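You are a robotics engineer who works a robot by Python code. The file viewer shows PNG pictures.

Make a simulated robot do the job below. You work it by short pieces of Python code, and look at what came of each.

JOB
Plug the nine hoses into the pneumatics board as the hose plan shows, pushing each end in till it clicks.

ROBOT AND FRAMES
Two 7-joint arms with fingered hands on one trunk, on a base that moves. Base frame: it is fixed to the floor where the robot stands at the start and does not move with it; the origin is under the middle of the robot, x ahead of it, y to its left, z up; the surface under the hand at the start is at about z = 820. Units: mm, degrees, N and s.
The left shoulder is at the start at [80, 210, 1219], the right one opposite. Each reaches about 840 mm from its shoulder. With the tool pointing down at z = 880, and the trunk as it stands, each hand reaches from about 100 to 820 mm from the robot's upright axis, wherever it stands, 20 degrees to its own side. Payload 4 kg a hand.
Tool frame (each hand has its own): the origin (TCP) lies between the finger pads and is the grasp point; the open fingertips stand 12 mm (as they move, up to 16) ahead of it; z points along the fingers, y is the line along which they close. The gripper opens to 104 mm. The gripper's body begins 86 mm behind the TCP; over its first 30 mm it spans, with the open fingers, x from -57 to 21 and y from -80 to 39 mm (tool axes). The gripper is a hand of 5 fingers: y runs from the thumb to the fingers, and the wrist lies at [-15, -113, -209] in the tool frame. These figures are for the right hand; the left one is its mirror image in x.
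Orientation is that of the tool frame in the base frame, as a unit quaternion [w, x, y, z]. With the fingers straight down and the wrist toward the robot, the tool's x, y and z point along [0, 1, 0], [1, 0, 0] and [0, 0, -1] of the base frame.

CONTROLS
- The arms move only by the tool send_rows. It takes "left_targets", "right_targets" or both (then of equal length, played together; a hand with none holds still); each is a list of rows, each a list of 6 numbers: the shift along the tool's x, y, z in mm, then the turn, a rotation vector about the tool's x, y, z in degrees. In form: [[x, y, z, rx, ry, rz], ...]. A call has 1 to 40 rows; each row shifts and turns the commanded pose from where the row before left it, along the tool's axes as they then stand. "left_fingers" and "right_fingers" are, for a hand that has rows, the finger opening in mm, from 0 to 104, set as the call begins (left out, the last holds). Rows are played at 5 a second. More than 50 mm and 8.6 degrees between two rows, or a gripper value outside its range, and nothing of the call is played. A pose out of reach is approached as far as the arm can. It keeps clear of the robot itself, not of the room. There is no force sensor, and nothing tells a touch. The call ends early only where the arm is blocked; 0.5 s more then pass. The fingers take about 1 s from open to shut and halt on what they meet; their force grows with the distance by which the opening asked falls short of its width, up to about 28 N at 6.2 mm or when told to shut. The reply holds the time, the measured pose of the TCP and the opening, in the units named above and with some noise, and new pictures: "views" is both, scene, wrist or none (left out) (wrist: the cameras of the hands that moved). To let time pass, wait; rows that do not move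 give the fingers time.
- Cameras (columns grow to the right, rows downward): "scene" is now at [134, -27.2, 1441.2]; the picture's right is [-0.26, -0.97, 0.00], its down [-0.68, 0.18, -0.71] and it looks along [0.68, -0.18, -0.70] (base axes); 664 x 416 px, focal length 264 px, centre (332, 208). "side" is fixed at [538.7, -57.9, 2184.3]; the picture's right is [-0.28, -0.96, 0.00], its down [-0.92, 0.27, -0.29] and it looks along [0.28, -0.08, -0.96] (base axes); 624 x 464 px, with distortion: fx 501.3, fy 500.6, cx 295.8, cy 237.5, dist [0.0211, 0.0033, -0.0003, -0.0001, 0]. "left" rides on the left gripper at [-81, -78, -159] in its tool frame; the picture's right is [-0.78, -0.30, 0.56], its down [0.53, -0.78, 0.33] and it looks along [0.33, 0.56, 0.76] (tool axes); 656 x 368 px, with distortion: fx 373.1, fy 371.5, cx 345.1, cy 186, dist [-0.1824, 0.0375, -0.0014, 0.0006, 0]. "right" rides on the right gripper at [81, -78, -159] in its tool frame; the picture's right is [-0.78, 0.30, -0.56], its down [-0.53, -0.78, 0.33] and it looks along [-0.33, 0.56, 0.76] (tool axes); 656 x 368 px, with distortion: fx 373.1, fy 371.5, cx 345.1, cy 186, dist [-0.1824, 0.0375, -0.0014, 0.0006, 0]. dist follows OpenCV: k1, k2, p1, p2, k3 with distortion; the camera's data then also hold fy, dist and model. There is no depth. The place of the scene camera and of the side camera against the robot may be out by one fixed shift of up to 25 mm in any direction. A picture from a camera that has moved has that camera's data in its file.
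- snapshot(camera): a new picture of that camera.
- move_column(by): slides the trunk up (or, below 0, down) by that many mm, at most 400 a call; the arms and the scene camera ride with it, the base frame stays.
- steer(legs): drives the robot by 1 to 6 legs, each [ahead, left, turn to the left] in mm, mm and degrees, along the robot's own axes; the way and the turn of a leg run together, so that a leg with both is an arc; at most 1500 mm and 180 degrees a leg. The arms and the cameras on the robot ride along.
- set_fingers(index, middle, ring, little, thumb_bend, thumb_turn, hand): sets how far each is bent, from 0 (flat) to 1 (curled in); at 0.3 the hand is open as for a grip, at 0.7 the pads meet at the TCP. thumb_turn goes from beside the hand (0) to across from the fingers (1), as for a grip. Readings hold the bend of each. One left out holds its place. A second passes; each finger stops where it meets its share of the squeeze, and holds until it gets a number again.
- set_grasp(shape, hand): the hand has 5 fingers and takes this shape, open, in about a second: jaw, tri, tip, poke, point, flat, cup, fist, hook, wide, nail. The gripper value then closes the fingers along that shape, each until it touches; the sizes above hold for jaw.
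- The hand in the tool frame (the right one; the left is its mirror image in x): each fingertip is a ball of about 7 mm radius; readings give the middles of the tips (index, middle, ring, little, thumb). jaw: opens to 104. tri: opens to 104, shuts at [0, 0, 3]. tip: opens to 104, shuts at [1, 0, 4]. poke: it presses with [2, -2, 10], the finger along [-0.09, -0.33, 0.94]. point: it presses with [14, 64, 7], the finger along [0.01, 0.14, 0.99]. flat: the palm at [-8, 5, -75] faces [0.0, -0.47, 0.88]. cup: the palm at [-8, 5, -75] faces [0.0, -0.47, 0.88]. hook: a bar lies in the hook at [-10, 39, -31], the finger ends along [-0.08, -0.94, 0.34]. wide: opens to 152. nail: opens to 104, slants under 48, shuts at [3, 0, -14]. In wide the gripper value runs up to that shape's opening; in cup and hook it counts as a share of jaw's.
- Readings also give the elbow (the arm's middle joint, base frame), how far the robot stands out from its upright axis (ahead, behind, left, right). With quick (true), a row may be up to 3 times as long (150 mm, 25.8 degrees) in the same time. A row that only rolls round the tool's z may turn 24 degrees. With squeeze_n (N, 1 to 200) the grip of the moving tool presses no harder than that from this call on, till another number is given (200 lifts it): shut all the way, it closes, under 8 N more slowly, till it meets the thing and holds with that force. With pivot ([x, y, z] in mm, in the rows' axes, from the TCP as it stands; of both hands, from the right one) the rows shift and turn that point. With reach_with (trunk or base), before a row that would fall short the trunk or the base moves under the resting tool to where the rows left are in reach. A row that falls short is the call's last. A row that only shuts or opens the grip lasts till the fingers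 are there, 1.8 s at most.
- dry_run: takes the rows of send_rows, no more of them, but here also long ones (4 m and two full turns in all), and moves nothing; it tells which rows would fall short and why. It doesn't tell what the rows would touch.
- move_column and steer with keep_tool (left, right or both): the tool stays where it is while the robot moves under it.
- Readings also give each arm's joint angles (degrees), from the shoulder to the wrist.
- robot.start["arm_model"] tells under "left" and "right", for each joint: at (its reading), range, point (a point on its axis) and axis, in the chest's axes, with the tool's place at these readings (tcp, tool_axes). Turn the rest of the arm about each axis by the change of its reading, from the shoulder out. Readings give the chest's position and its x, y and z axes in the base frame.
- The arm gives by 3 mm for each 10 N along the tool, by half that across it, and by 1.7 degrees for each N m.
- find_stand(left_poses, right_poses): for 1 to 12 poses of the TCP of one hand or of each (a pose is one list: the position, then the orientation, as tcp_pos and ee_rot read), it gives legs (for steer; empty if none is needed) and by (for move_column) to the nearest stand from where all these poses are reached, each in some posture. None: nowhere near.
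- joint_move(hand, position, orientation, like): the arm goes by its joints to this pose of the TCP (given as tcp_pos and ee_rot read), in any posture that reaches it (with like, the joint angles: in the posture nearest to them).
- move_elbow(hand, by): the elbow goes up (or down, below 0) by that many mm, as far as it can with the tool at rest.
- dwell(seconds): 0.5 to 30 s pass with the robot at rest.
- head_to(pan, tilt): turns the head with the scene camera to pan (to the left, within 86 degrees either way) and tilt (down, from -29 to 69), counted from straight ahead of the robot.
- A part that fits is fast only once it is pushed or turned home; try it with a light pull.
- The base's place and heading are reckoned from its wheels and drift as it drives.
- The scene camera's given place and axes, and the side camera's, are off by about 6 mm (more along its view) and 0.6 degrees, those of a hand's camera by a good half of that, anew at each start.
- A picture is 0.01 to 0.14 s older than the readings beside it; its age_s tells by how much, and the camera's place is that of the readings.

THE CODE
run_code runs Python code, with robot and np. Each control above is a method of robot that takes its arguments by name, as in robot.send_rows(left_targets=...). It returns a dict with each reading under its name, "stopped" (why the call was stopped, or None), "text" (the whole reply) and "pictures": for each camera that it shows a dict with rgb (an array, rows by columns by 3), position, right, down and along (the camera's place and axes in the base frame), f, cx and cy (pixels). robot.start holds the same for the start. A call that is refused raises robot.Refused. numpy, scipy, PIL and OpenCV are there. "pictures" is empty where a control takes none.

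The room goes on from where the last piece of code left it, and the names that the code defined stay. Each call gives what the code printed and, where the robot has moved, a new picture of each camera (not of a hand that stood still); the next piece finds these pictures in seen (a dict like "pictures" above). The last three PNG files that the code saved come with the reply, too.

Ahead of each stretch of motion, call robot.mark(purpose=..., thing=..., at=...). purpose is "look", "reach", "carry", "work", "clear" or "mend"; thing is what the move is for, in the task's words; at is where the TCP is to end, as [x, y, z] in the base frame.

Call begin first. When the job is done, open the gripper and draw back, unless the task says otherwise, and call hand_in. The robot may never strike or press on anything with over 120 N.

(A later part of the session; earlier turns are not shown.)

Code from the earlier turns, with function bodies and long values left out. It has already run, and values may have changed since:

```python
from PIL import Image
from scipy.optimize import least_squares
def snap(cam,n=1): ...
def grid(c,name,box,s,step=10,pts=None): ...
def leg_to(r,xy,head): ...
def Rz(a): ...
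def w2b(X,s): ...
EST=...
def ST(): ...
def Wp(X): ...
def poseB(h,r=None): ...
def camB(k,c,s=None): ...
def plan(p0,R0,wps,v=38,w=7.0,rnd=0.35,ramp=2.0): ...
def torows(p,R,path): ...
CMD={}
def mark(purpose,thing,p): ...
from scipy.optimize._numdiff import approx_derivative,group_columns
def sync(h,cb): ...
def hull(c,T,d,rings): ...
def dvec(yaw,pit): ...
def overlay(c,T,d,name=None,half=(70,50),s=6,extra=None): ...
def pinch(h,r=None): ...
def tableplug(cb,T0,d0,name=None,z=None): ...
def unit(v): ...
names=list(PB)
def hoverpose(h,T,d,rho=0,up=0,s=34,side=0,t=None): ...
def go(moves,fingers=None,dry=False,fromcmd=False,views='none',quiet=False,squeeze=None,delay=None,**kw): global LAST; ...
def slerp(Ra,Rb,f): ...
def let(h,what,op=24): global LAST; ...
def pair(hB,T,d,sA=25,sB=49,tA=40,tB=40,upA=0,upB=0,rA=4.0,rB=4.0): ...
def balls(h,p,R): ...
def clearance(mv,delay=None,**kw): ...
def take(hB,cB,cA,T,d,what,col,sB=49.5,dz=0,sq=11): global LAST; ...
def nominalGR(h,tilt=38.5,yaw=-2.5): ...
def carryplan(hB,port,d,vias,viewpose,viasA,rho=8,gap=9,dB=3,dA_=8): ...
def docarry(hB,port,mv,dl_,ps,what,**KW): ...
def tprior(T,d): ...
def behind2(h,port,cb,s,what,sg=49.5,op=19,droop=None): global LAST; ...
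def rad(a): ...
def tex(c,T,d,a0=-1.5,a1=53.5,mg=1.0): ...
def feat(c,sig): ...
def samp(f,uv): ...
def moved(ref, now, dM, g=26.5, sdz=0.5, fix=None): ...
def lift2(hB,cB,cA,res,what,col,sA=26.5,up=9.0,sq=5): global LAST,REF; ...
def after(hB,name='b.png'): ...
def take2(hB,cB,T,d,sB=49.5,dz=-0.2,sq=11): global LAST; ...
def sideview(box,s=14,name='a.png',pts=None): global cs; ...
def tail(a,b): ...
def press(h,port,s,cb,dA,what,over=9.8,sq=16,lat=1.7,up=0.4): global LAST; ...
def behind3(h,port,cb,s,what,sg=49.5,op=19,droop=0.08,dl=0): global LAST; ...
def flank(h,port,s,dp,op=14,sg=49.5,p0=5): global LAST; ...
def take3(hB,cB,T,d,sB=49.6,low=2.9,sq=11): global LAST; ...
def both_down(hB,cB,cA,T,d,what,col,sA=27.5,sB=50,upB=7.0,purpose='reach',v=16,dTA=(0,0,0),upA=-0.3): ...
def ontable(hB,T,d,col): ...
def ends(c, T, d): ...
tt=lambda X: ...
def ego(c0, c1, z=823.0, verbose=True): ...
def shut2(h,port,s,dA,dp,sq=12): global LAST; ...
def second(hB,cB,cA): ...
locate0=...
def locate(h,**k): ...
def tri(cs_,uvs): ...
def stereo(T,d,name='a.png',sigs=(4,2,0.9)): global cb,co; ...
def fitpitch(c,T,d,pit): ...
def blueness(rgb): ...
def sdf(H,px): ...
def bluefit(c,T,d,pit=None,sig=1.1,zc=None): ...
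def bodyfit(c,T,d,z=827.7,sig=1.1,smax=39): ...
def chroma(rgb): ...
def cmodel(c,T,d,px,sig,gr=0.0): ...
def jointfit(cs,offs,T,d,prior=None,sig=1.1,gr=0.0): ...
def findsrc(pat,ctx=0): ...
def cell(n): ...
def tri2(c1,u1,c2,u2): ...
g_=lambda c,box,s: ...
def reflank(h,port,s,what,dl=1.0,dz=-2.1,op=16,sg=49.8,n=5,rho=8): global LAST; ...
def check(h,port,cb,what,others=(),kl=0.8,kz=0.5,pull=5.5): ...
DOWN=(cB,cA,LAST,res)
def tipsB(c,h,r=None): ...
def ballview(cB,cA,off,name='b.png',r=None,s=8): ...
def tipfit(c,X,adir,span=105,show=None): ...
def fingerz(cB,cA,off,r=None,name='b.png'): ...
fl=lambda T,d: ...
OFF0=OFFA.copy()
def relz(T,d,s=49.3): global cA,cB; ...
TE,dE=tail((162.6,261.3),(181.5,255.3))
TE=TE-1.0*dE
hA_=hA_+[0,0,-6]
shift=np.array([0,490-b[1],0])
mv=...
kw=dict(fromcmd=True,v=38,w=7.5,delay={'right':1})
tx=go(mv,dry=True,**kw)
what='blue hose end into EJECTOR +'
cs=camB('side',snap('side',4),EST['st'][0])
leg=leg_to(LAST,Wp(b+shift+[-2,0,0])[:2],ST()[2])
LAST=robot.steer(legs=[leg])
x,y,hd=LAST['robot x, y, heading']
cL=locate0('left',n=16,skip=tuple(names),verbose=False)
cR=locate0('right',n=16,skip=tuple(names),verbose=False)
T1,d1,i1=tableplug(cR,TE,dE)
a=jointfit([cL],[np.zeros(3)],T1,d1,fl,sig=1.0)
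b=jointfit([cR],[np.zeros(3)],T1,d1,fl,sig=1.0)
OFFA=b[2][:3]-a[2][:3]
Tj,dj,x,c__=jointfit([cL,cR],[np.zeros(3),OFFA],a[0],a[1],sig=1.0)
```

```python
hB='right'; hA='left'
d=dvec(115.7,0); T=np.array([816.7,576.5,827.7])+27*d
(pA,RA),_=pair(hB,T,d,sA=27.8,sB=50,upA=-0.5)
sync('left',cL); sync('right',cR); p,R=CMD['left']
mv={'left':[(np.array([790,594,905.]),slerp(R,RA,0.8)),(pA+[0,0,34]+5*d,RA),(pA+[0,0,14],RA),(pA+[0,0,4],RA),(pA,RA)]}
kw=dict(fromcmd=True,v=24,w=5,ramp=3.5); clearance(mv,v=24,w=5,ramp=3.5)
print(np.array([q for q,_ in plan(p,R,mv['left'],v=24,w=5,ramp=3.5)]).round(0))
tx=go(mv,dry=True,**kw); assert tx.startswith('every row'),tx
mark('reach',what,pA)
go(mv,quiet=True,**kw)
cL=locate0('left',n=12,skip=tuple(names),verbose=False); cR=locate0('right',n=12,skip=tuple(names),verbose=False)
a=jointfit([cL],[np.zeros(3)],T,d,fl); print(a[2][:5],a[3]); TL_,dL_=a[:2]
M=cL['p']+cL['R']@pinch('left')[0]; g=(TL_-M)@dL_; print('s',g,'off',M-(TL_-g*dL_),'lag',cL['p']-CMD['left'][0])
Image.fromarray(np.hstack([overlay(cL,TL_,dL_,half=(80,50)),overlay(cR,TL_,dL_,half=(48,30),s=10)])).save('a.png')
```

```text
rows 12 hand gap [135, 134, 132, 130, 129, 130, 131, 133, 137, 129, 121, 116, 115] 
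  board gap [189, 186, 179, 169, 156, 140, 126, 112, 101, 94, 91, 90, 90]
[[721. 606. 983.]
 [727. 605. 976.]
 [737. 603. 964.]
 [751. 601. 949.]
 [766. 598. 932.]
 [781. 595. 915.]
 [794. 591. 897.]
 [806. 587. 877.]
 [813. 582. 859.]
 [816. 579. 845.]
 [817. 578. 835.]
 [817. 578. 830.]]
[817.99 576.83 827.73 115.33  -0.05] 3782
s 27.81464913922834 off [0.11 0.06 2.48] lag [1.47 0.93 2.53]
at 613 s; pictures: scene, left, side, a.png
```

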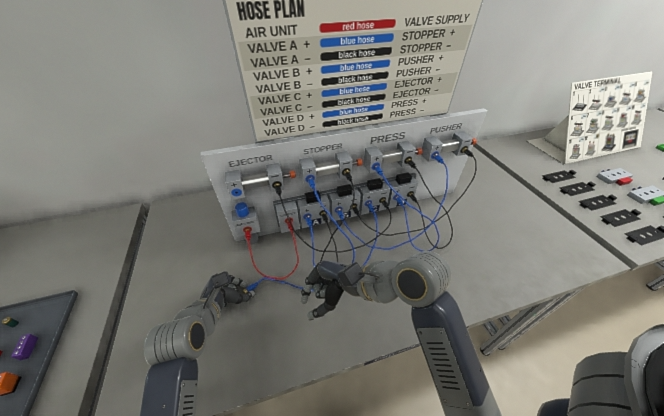

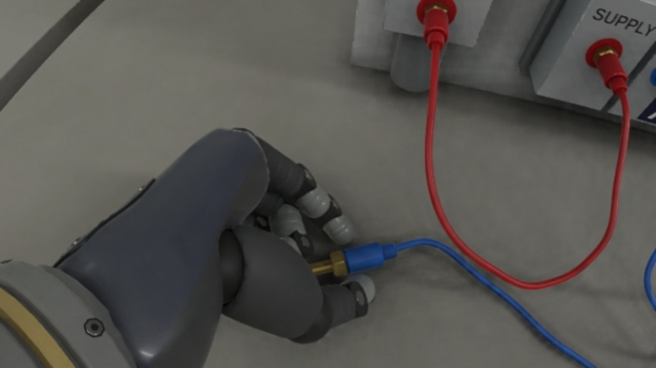

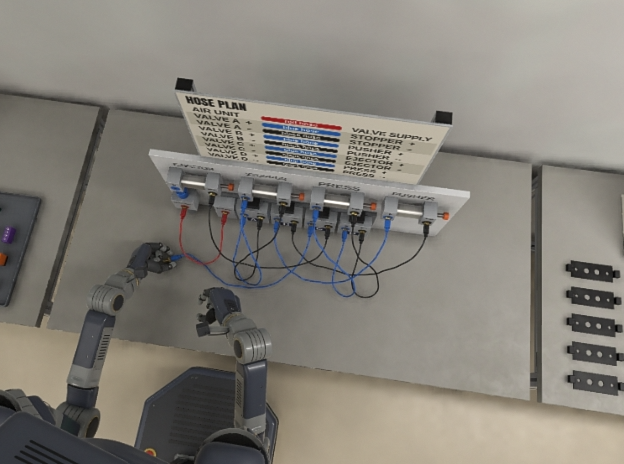

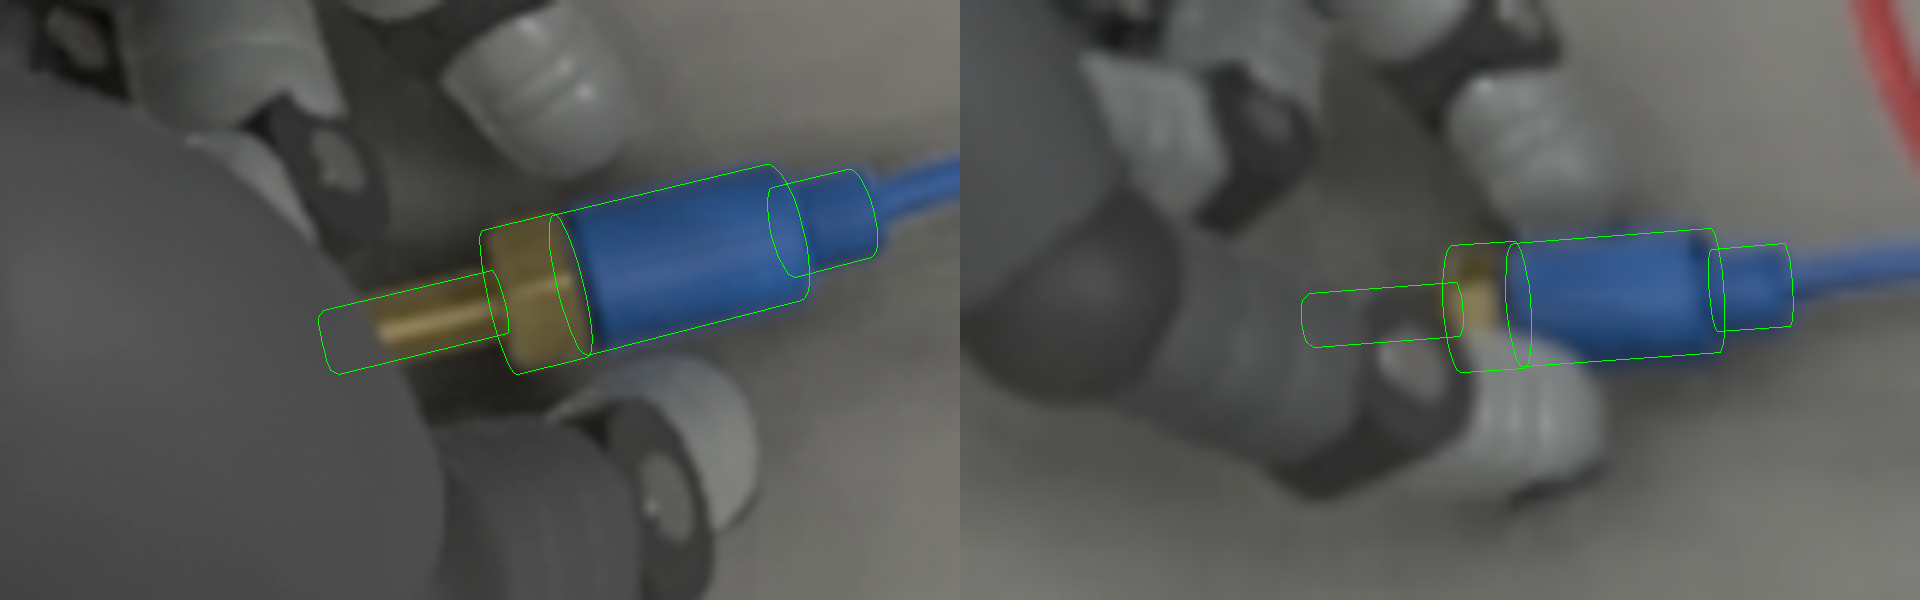

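```python
REFL=(cL,TL_,dL_,M.copy())
p,R=CMD['left']; lag=cL['p']-p; top=p+lag*[0.5,0.5,1]+[0,0,10.0]
path=[(p+[0,0,1.0],R)]+[(p,R)]*5+[(p+(top-p)*f,R) for f in (0.3,0.7,1.0)]
mark('reach',what,top)
LAST=robot.send_rows(views='none',squeeze_n=5,left_targets=torows(p,R,path),left_fingers=0); CMD['left']=path[-1]
print(pinch('left'),LAST['t'])
cL=locate0('left',n=12,skip=tuple(names),verbose=False); cR=locate0('right',n=16,skip=tuple(names),verbose=False)
M1=cL['p']+cL['R']@pinch('left')[0]; dM=M1-REFL[3]; print('pinch travel',dM)
zc=827.7+dM[2]
Tj,dj,x,c__=jointfit([cL,cR],[np.zeros(3),np.array([0,-0.4,0])],TL_+dM,dL_); print(x[:5],c__)
g=(Tj-M1)@dj; print('s',g,'off',M1-(Tj-g*dj))
Image.fromarray(np.hstack([overlay(cL,Tj,dj,half=(80,50)),overlay(cR,Tj,dj,half=(48,30),s=10)])).save('a.png')
```

```text
(array([-0.6 , -2.25,  2.9 ]), array([-0.04,  1.  ,  0.07]), np.float64(25.981724346163016)) 616.1
pinch travel [-1.23 -0.51 10.67]
[817.44 575.62 838.85 114.19  -2.62] 5711
s 26.975784004396804 off [-0.21  0.01  2.02]
at 616 s; pictures: scene, left, side, a.png
```

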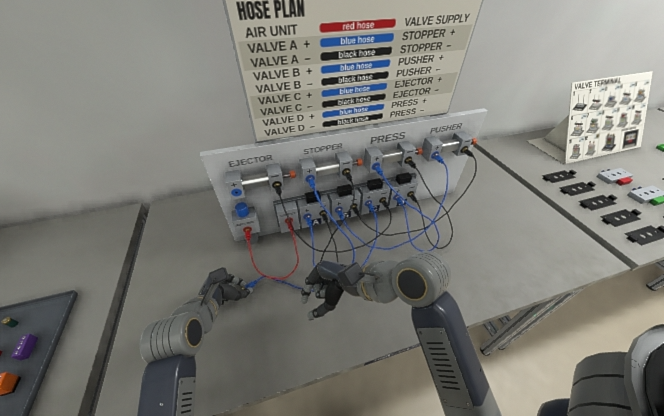

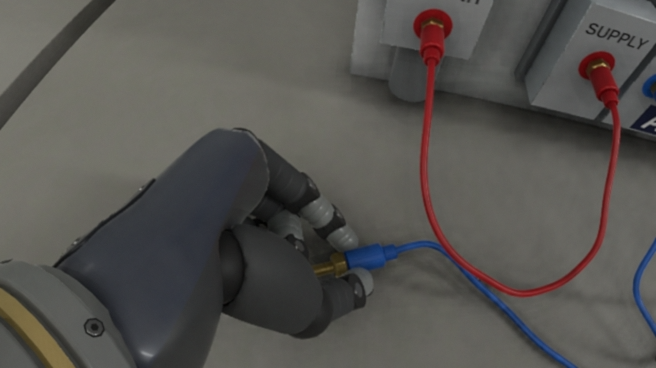

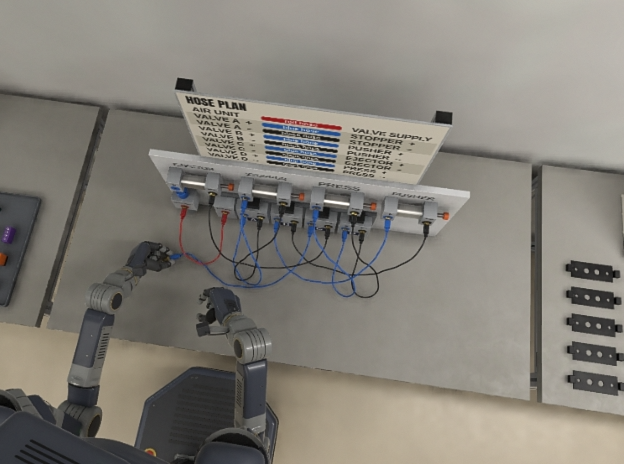

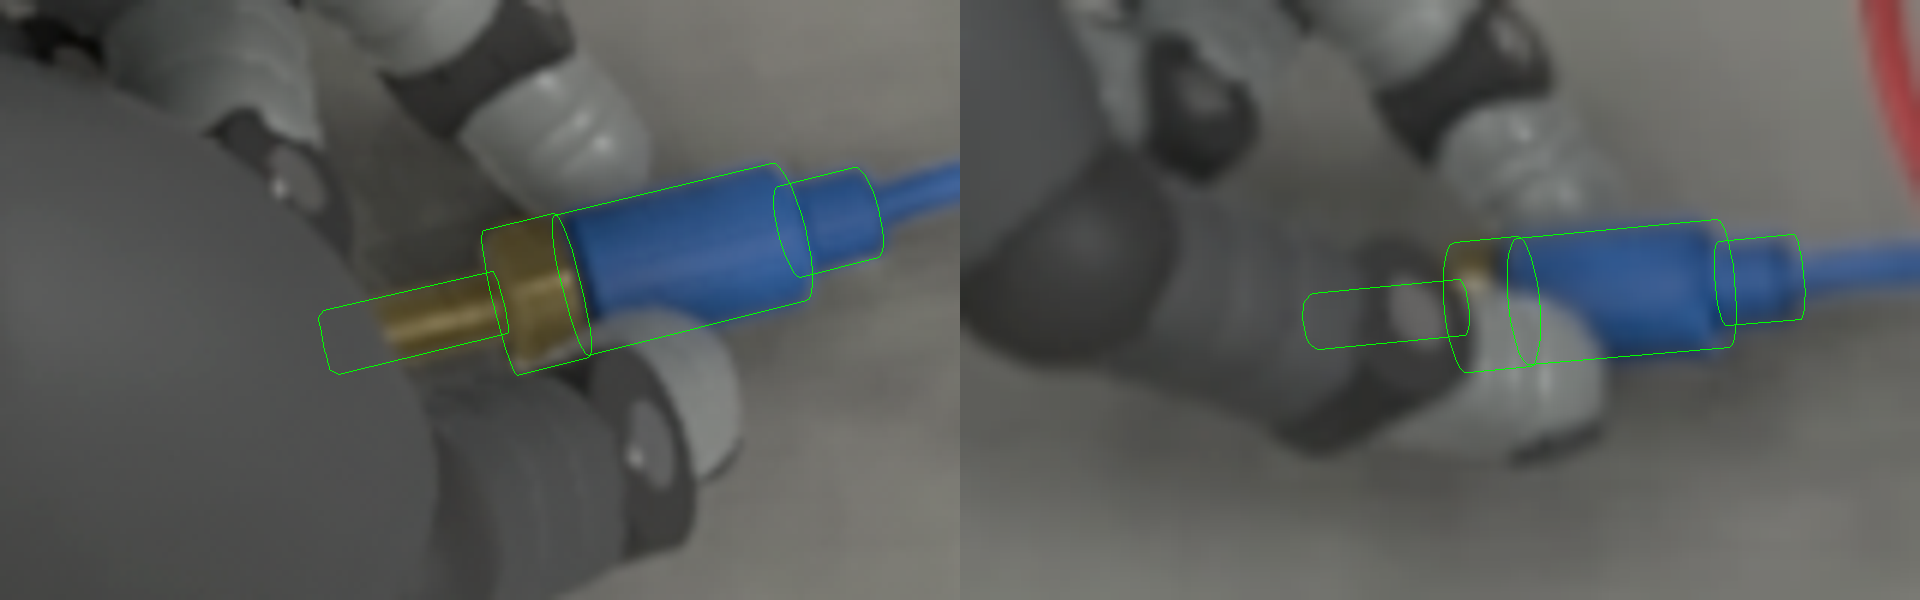

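```python
dj=dvec(114.8,-1.0); C1=np.array([817.6,575.7,838.6]); C2=np.array([712,552,840.])
Q=Rz(-11.0); sync('left',cL); p,R=CMD['left']
pL2,RL2=C2+Q@(p-C1),Q@R
d=Q@dj; T=C2+27*d; dh=unit(d*[1,1,0])
pB,RB=hoverpose('right',T-50*d+50*dh,dh,4.0,-1.8,s=50,t=40)
sync('right',cR); pR,RR_=CMD['right']
mv={'left':[(pL2,RL2)],'right':[(pB+[-8,-22,62],slerp(RR_,RB,0.7)),(pB+[0,0,26]-6*dh,RB),(pB+[0,0,8]-dh,RB),(pB,RB)]}
kw=dict(v=20,w=4,ramp=2.5); dl_={'right':1}
clearance(mv,dl_,**kw)
for hh in mv: print(np.array([q for q,_ in plan(*CMD[hh],mv[hh],**kw)]).round(0))
tx=go(mv,fromcmd=True,delay=dl_,dry=True,**kw); print(tx[:50])
```

```text
rows 11 hand gap [118, 117, 113, 107, 85, 61, 45, 31, 23, 10, 4, 3] 
  board gap [88, 93, 104, 120, 138, 156, 172, 175, 171, 169, 169, 169]
[[813. 578. 843.]
 [802. 575. 843.]
 [785. 571. 843.]
 [766. 567. 843.]
 [746. 562. 844.]
 [730. 559. 844.]
 [719. 556. 844.]
 [713. 555. 844.]]
[[678. 453. 940.]
 [683. 461. 934.]
 [691. 473. 926.]
 [700. 488. 916.]
 [708. 501. 905.]
 [714. 511. 890.]
 [718. 519. 873.]
 [719. 524. 858.]
 [719. 527. 847.]
 [719. 528. 841.]]
every row is in reach
left fingertips at the last
at 616 s; pictures: scene, side
```

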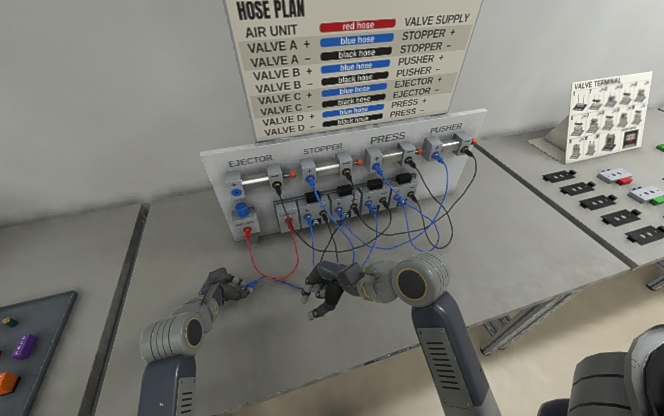

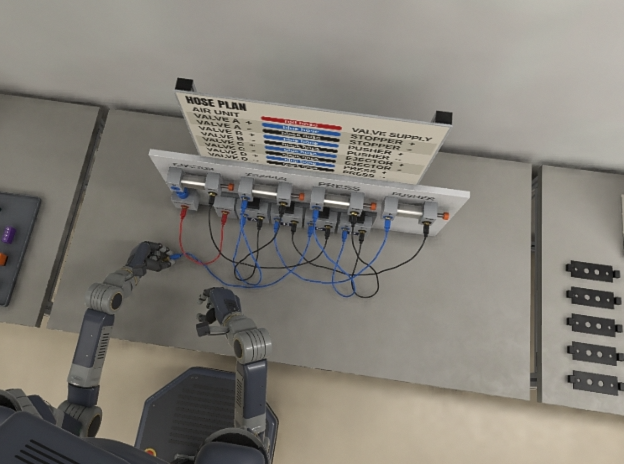

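```python
mark('carry',what,pL2)
go(mv,fromcmd=True,delay=dl_,quiet=True,**kw)
def relzR(T,d,off=np.zeros(3),s=48.3,n=16):
    global cL,cR
    cL=locate0('left',n=n,skip=tuple(names),verbose=False); cR=locate0('right',n=n,skip=tuple(names),verbose=False)
    # the right hand's frame is the reference; off moves a point into the left camera's frame
    Tj,dj,x,cs_=jointfit([cR,cL],[np.zeros(3),off],T,d)
    cL_=dict(cL); cL_['position']=cL['position']-off; cL_['p']=cL['p']-off
    F=fingerz(cL_,cR,np.zeros(3),name='c.png')
    M=cR['p']+cR['R']@pinch('right')[0]; ML=cL_['p']+cL_['R']@pinch('left')[0]; zs=(Tj-s*dj)[2]
    print('joint',x[:5],cs_,'sleeve z %.2f'%zs,'ball z %.2f model %.2f'%((F['Ridx'][2]+F['Rth'][2])/2,M[2]),'togo',Tj-s*dj-M,'lag',cR['p']-CMD['right'][0])
    g=(Tj-ML)@dj; print('left s %.1f'%g,'off',ML-(Tj-g*dj),'gaps %.1f %.1f'%(pinch('left')[2],pinch('right')[2]),LAST['t'])
    Image.fromarray(np.hstack([overlay(cL_,Tj,dj,half=(80,50)),overlay(cR,Tj,dj,half=(80,50))])).save('a.png'); return Tj,dj,F
Tj,dj,F=relzR(T,d)
```

```text
Lidx stereo-model [ 0.5   1.33 -1.19] radii 7.17 7.26 res [ 0.02  0.1   0.03 -0.1 ]
Lth stereo-model [-0.74  0.92 -1.64] radii 8.01 7.79 res [-0.13 -0.49 -0.13  0.47]
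Ridx stereo-model [-0.01 -0.02 -0.57] radii 7.24 7.0 res [-0.03 -0.12 -0.03  0.11]
Rth stereo-model [ 0.06 -0.84 -1.68] radii 8.01 8.19 res [-0.04 -0.13 -0.03  0.11]
joint [710.9  553.   838.49 101.49  -4.15] 8333 sleeve z 840.03 ball z 836.10 model 837.22 togo [-1.92  0.62  2.8 ] lag [-0.47  1.72 -1.65]
left s 27.2 off [-0.41  0.18  3.58] gaps 25.0 35.3 618.7
at 619 s; pictures: scene, right, left, side, c.png, a.png
```

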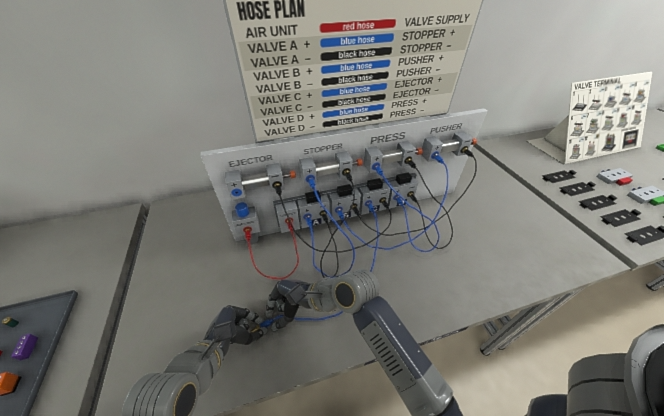

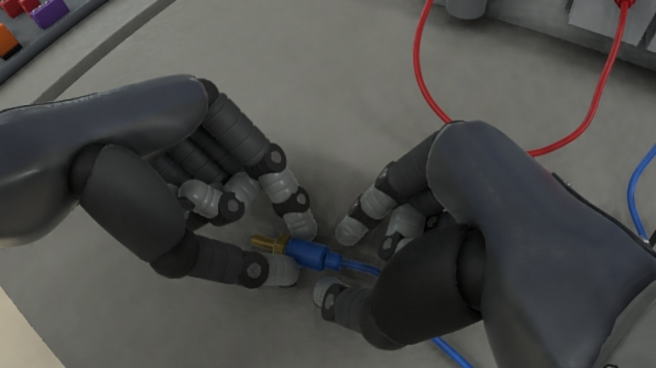

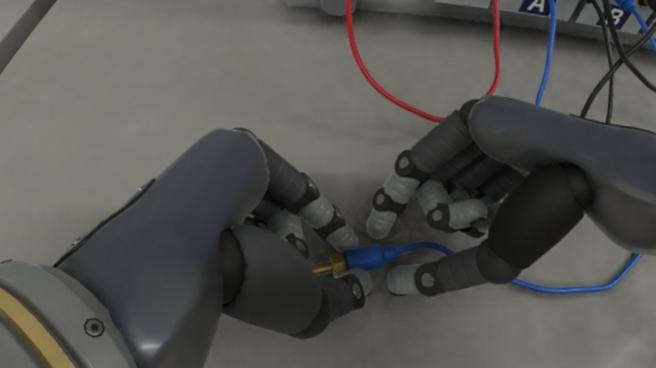

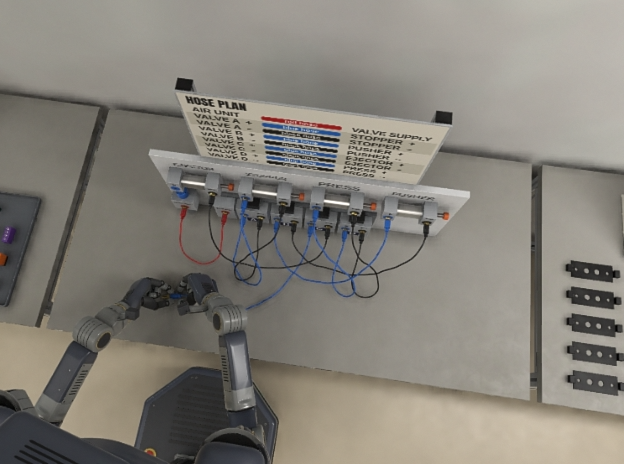

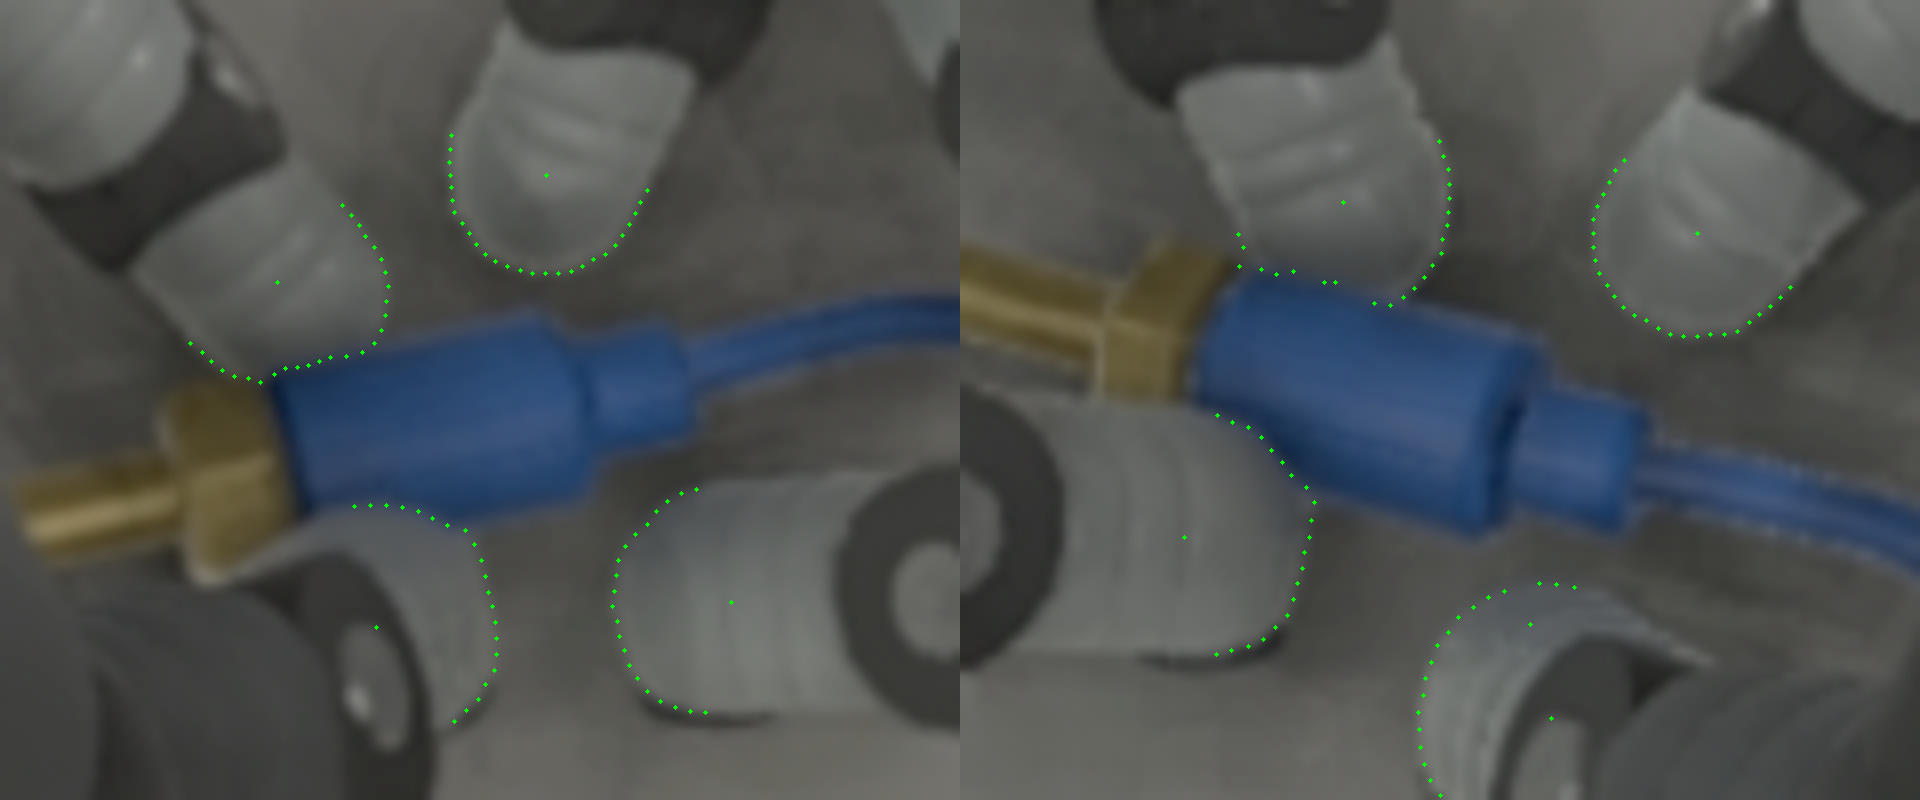

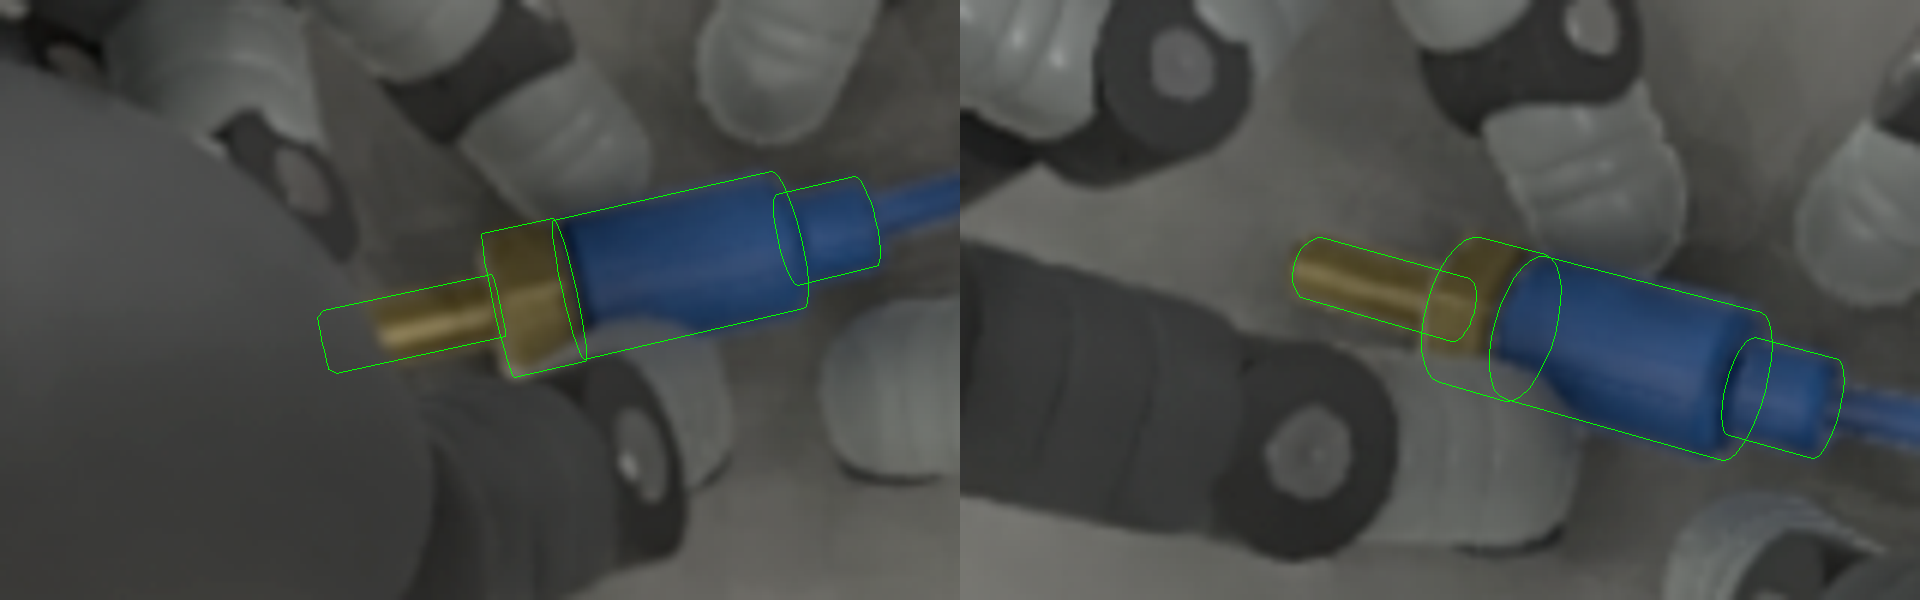

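```python
def localfit(cs_,offs,T,d,sig=1.1,s0=36,s1=57):
    dat=[]
    for c,o in zip(cs_,offs):
        H=hull(c,T+o,d,[(s0,9.5),(46,9.5),(s1,6)]); x0,y0=np.floor(H.min(0)).astype(int); x1,y1=np.ceil(H.max(0)).astype(int)
        U,V=np.meshgrid(np.arange(x0,x1+1),np.arange(y0,y1+1)); px=np.c_[U.ravel(),V.ravel()].astype(float); k=sdf(H,px)<0
        a_=c['rgb'].astype(float); dat.append((px[k],chroma(c['rgb'])[y0:y1+1,x0:x1+1].ravel()[k]))
    def res_(x):
        r=[]
        for i,(c,o,(px,b_)) in enumerate(zip(cs_,offs,dat)):
            bl,br=cmodel(c,x[:3]+48.3*d+o,d,px,sig,x[3]); e=(x[4+2*i]+x[5+2*i]*bl-b_)/0.05; r.append(np.sign(e)*np.sqrt(4*np.log1p(e*e/4)))
        return np.concatenate(r)
    x=np.r_[T-48.3*d,0,[-0.03,0.55]*len(cs_)]
    return least_squares(res_,x,jac=lambda x:approx_derivative(res_,x,method='2-point',abs_step=0.02),max_nfev=40).x[:4].round(2)
c0B,c0A,L0,res0=DOWN
print('PUSHER+ on bench (827.7 expected):',localfit([c0B,c0A],[np.zeros(3),OFF0],*res0['B']))
for pit in (-7,-4,-1): print(pit,localfit([cR,cL],[np.zeros(3)]*2,Tj-48.3*dj+48.3*dvec(101.5,pit),dvec(101.5,pit)))
for k in range(2): Tj,dj,F=relzR(Tj,dj,n=24)
```

```text
PUSHER+ on bench (827.7 expected): [693.58 -61.29 828.92   0.07]
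-7 [714.56 532.29 841.47   0.02]
-4 [714.61 532.36 841.07   0.1 ]
-1 [714.69 532.42 840.52   0.16]
Lidx stereo-model [ 0.69  1.45 -1.36] radii 7.22 7.26 res [ 0.05  0.25  0.06 -0.24]
Lth stereo-model [-0.76  0.94 -1.63] radii 8.02 7.8 res [-0.13 -0.5  -0.13  0.47]
Ridx stereo-model [-0.01 -0.02 -0.57] radii 7.24 7.01 res [-0.03 -0.13 -0.03  0.11]
Rth stereo-model [ 0.04 -0.83 -1.61] radii 8.01 8.14 res [-0.03 -0.11 -0.03  0.1 ]
joint [710.91 553.07 838.39 101.62  -3.59] 8246 sleeve z 839.73 ball z 836.13 model 837.22 togo [-1.85  0.68  2.5 ] lag [-0.47  1.72 -1.65]
left s 27.2 off [-0.43  0.15  3.68] gaps 25.0 35.3 618.7
Lidx stereo-model [ 0.61  1.39 -1.32] radii 7.2 7.26 res [ 0.04  0.18  0.04 -0.17]
Lth stereo-model [-0.72  0.92 -1.74] radii 8.01 7.77 res [-0.13 -0.51 -0.13  0.49]
Ridx stereo-model [-0.   -0.02 -0.57] radii 7.24 7.0 res [-0.03 -0.13 -0.03  0.12]
Rth stereo-model [ 0.07 -0.82 -1.71] radii 7.98 8.17 res [-0.03 -0.12 -0.03  0.11]
joint [710.91 553.08 838.37 101.68  -3.41] 8261 sleeve z 839.64 ball z 836.09 model 837.22 togo [-1.83  0.69  2.42] lag [-0.47  1.72 -1.65]
left s 27.2 off [-0.43  0.14  3.7 ] gaps 25.0 35.3 618.7
at 619 s; pictures: c.png, a.png
```

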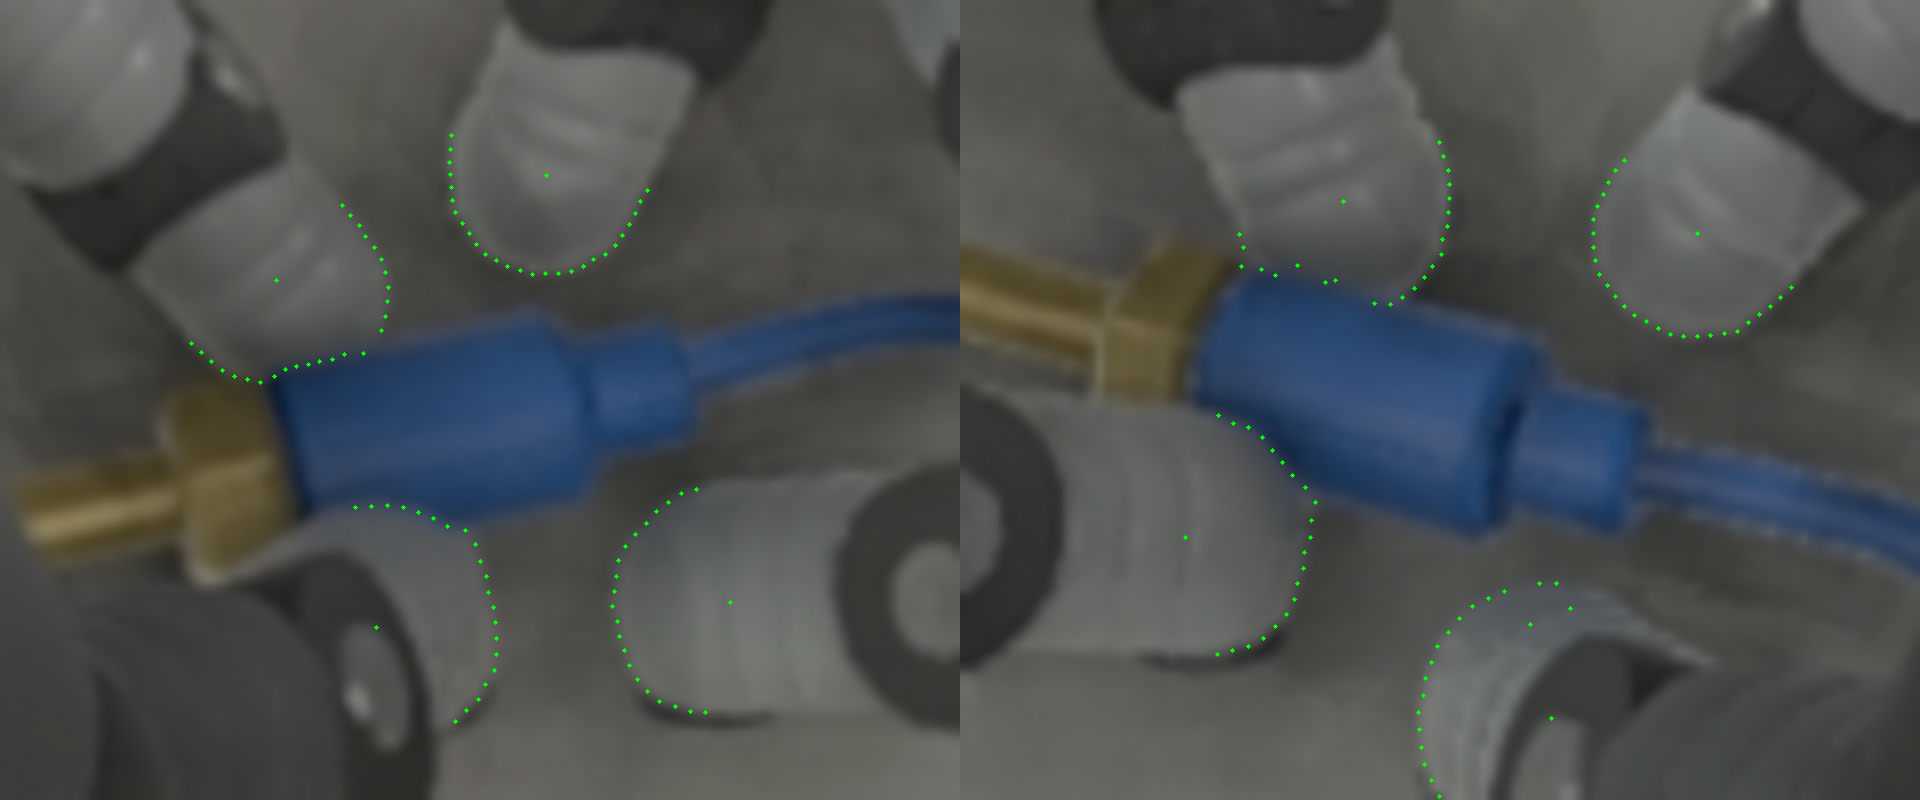

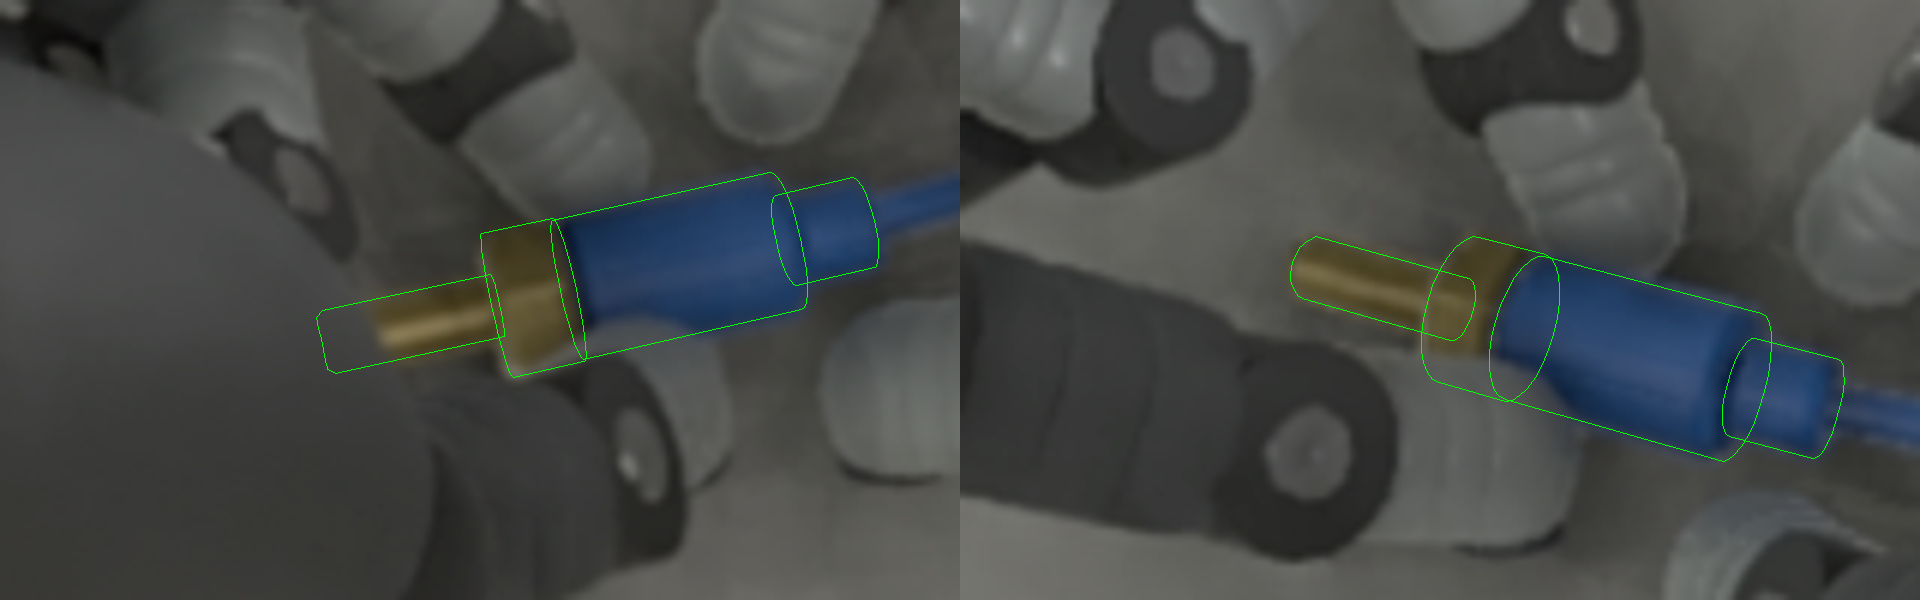

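```python
p,R=CMD['right']; q=p+[-1.7,-0.3,4.0]
mark('reach',what,q)
LAST=robot.send_rows(views='none',right_targets=torows(p,R,[((p+q)/2,R),(q,R)]),right_fingers=17); CMD['right']=(q,R)
Tj,dj,F=relzR(Tj,dj,n=24); print('local',localfit([cR,cL],[np.zeros(3)]*2,Tj,dj)[:3]-[0,0,1.2],'balls',(F['Ridx']+F['Rth'])/2,'joint',Tj-48.3*dj)
```

```text
Lidx stereo-model [ 0.9   1.61 -0.81] radii 7.24 7.33 res [-0.1  -0.46 -0.11  0.44]
Lth stereo-model [-0.79  1.04 -1.08] radii 8.01 7.96 res [-0.2  -0.82 -0.22  0.8 ]
Ridx stereo-model [-1.49 -1.49 -0.26] radii 7.4 7.11 res [-0.01 -0.05 -0.01  0.05]
Rth stereo-model [ 2.4   0.08 -1.74] radii 7.95 8.37 res [-0.14 -0.53 -0.13  0.49]
joint [711.3  553.36 838.67 102.24  -2.44] 10323 sleeve z 839.57 ball z 841.51 model 842.51 togo [ 0.48  1.58 -2.94] lag [-0.31  1.43 -0.86]
left s 27.3 off [-0.75 -0.01  3.51] gaps 25.0 26.6 619.6
local [715.12 532.78 839.99] balls [715.79 530.27 841.51] joint [715.81 532.56 839.57]
at 620 s; pictures: scene, right, side, c.png, a.png
```

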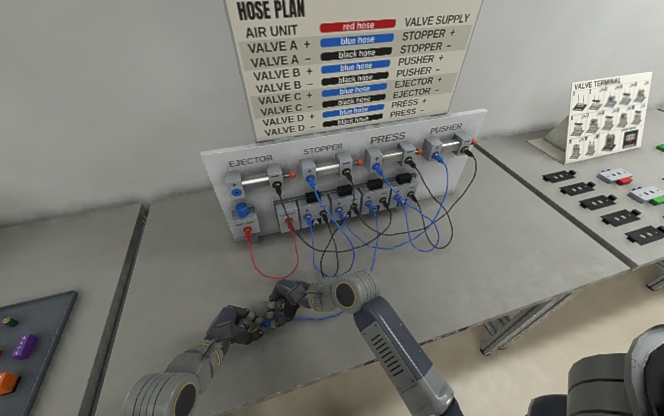

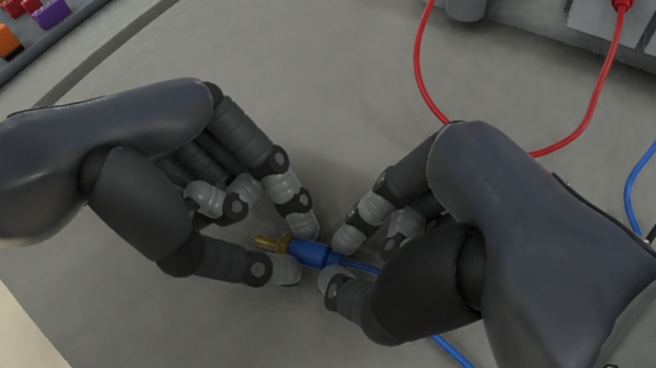

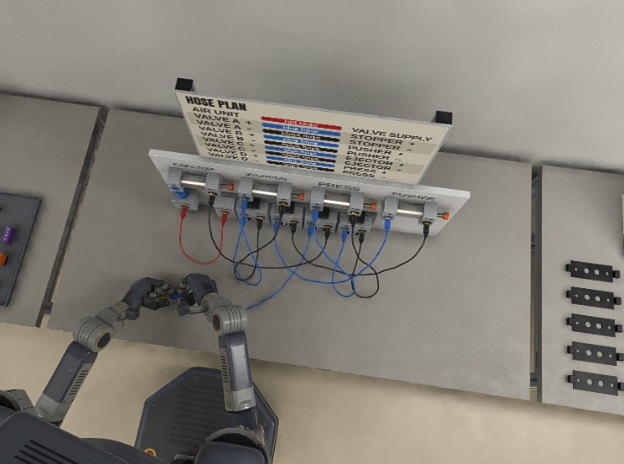

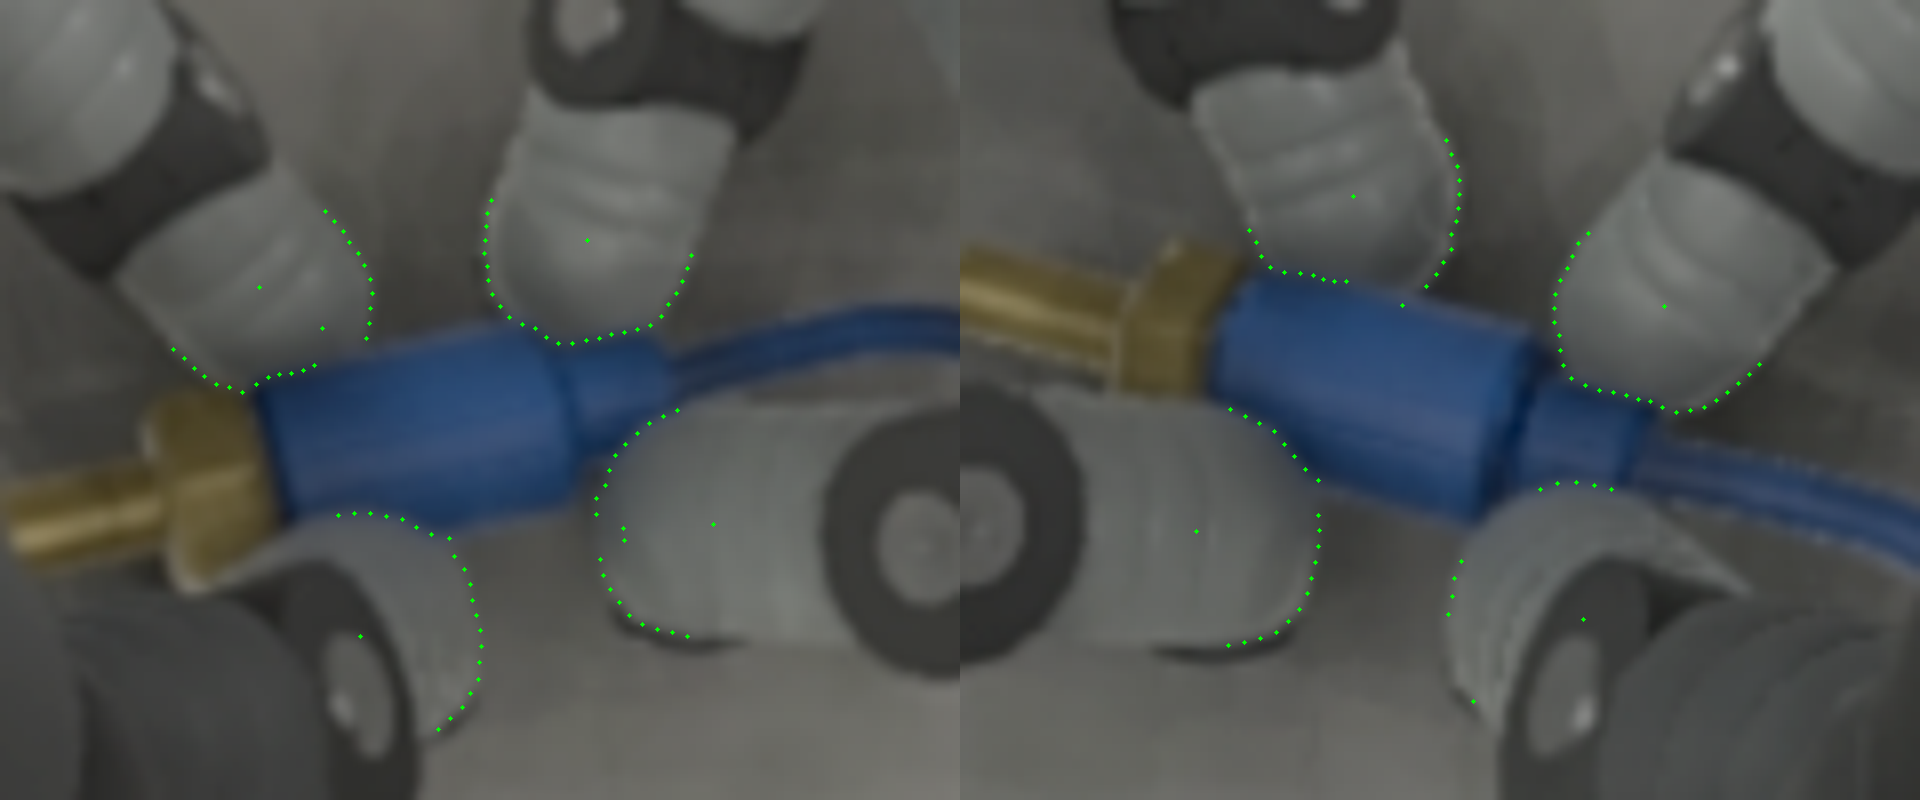

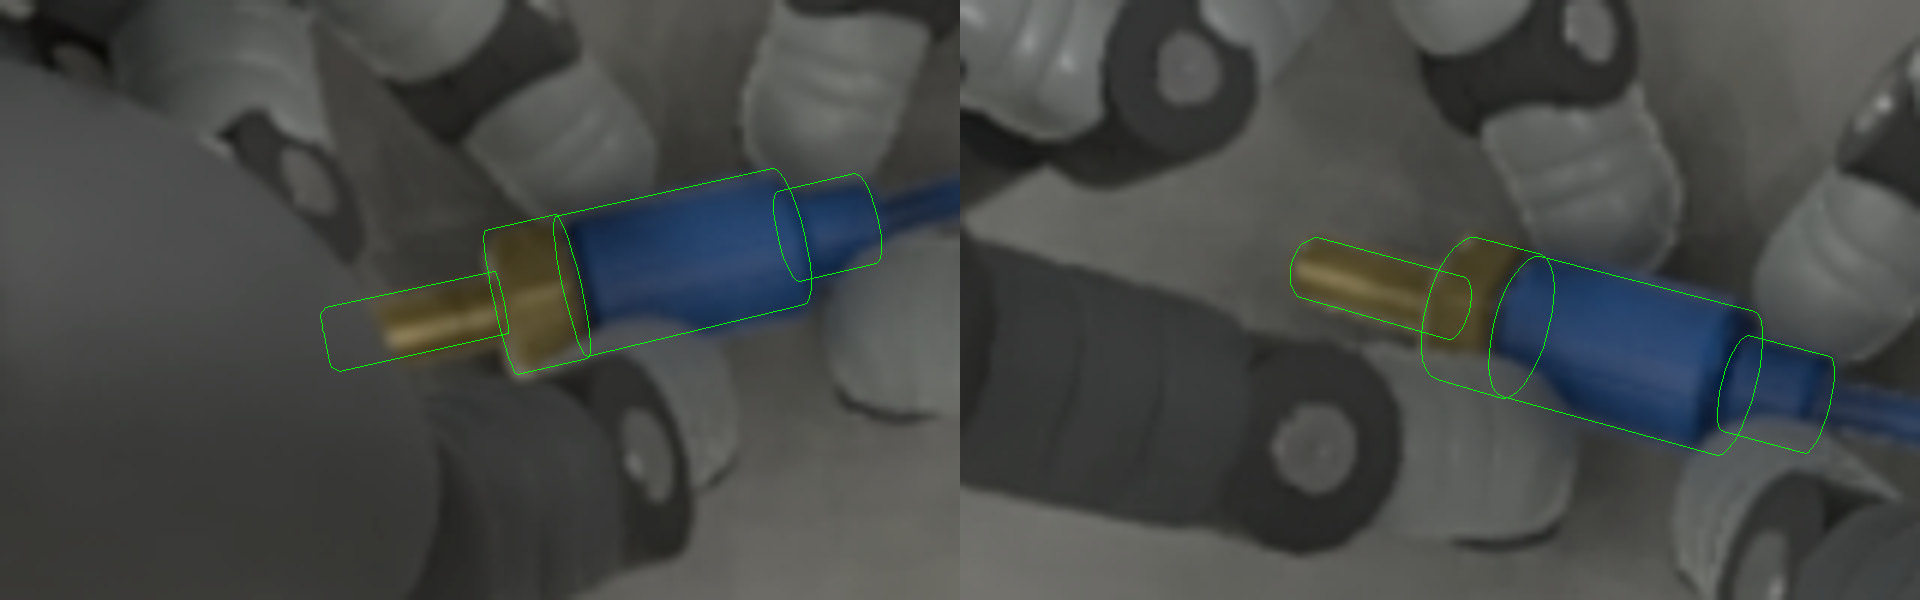

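```python
p,R=CMD['right']; q=p+[0,0.9,-1.25]
LAST=robot.send_rows(views='none',squeeze_n=9,right_targets=torows(p,R,[(q,R)]*5),right_fingers=0); CMD['right']=(q,R)
print(pinch('right'),LAST['right_fingertips'][0],LAST['right_fingertips'][4])
Tk,dk,F=relzR(Tj,dj,n=16); print('balls',F['Ridx'],F['Rth'],'joint',Tk-48.3*dk)
```

```text
(array([ 0.6 , -1.1 ,  3.75]), array([0.03, 1.  , 0.01]), np.float64(20.011246837716033)) [0.9, 8.9, 3.9] [0.3, -11.1, 3.6]
Lidx stereo-model [ 0.39  1.3  -0.72] radii 7.15 7.33 res [-0.13 -0.59 -0.14  0.57]
Lth stereo-model [ 0.26  0.19 -0.83] radii 7.96 7.9 res [-0.17 -0.66 -0.18  0.65]
Ridx stereo-model [ 1.03 -0.55  0.63] radii 7.62 7.22 res [ 0.22  0.97  0.22 -0.9 ]
Rth stereo-model [ 0.68 -0.36 -2.16] radii 7.78 8.18 res [-0.13 -0.51 -0.12  0.47]
joint [710.68 553.69 838.95 103.81  -0.49] 11249 sleeve z 839.13 ball z 840.99 model 841.75 togo [ 0.78  1.29 -2.62] lag [-0.09  0.9  -0.04]
left s 27.1 off [-0.84 -0.18  3.29] gaps 26.0 20.0 621.1
balls [725.64 533.83 841.76] [706.04 528.7  840.22] joint [715.76 533.01 839.13]
at 621 s; pictures: scene, right, side, c.png, a.png
```

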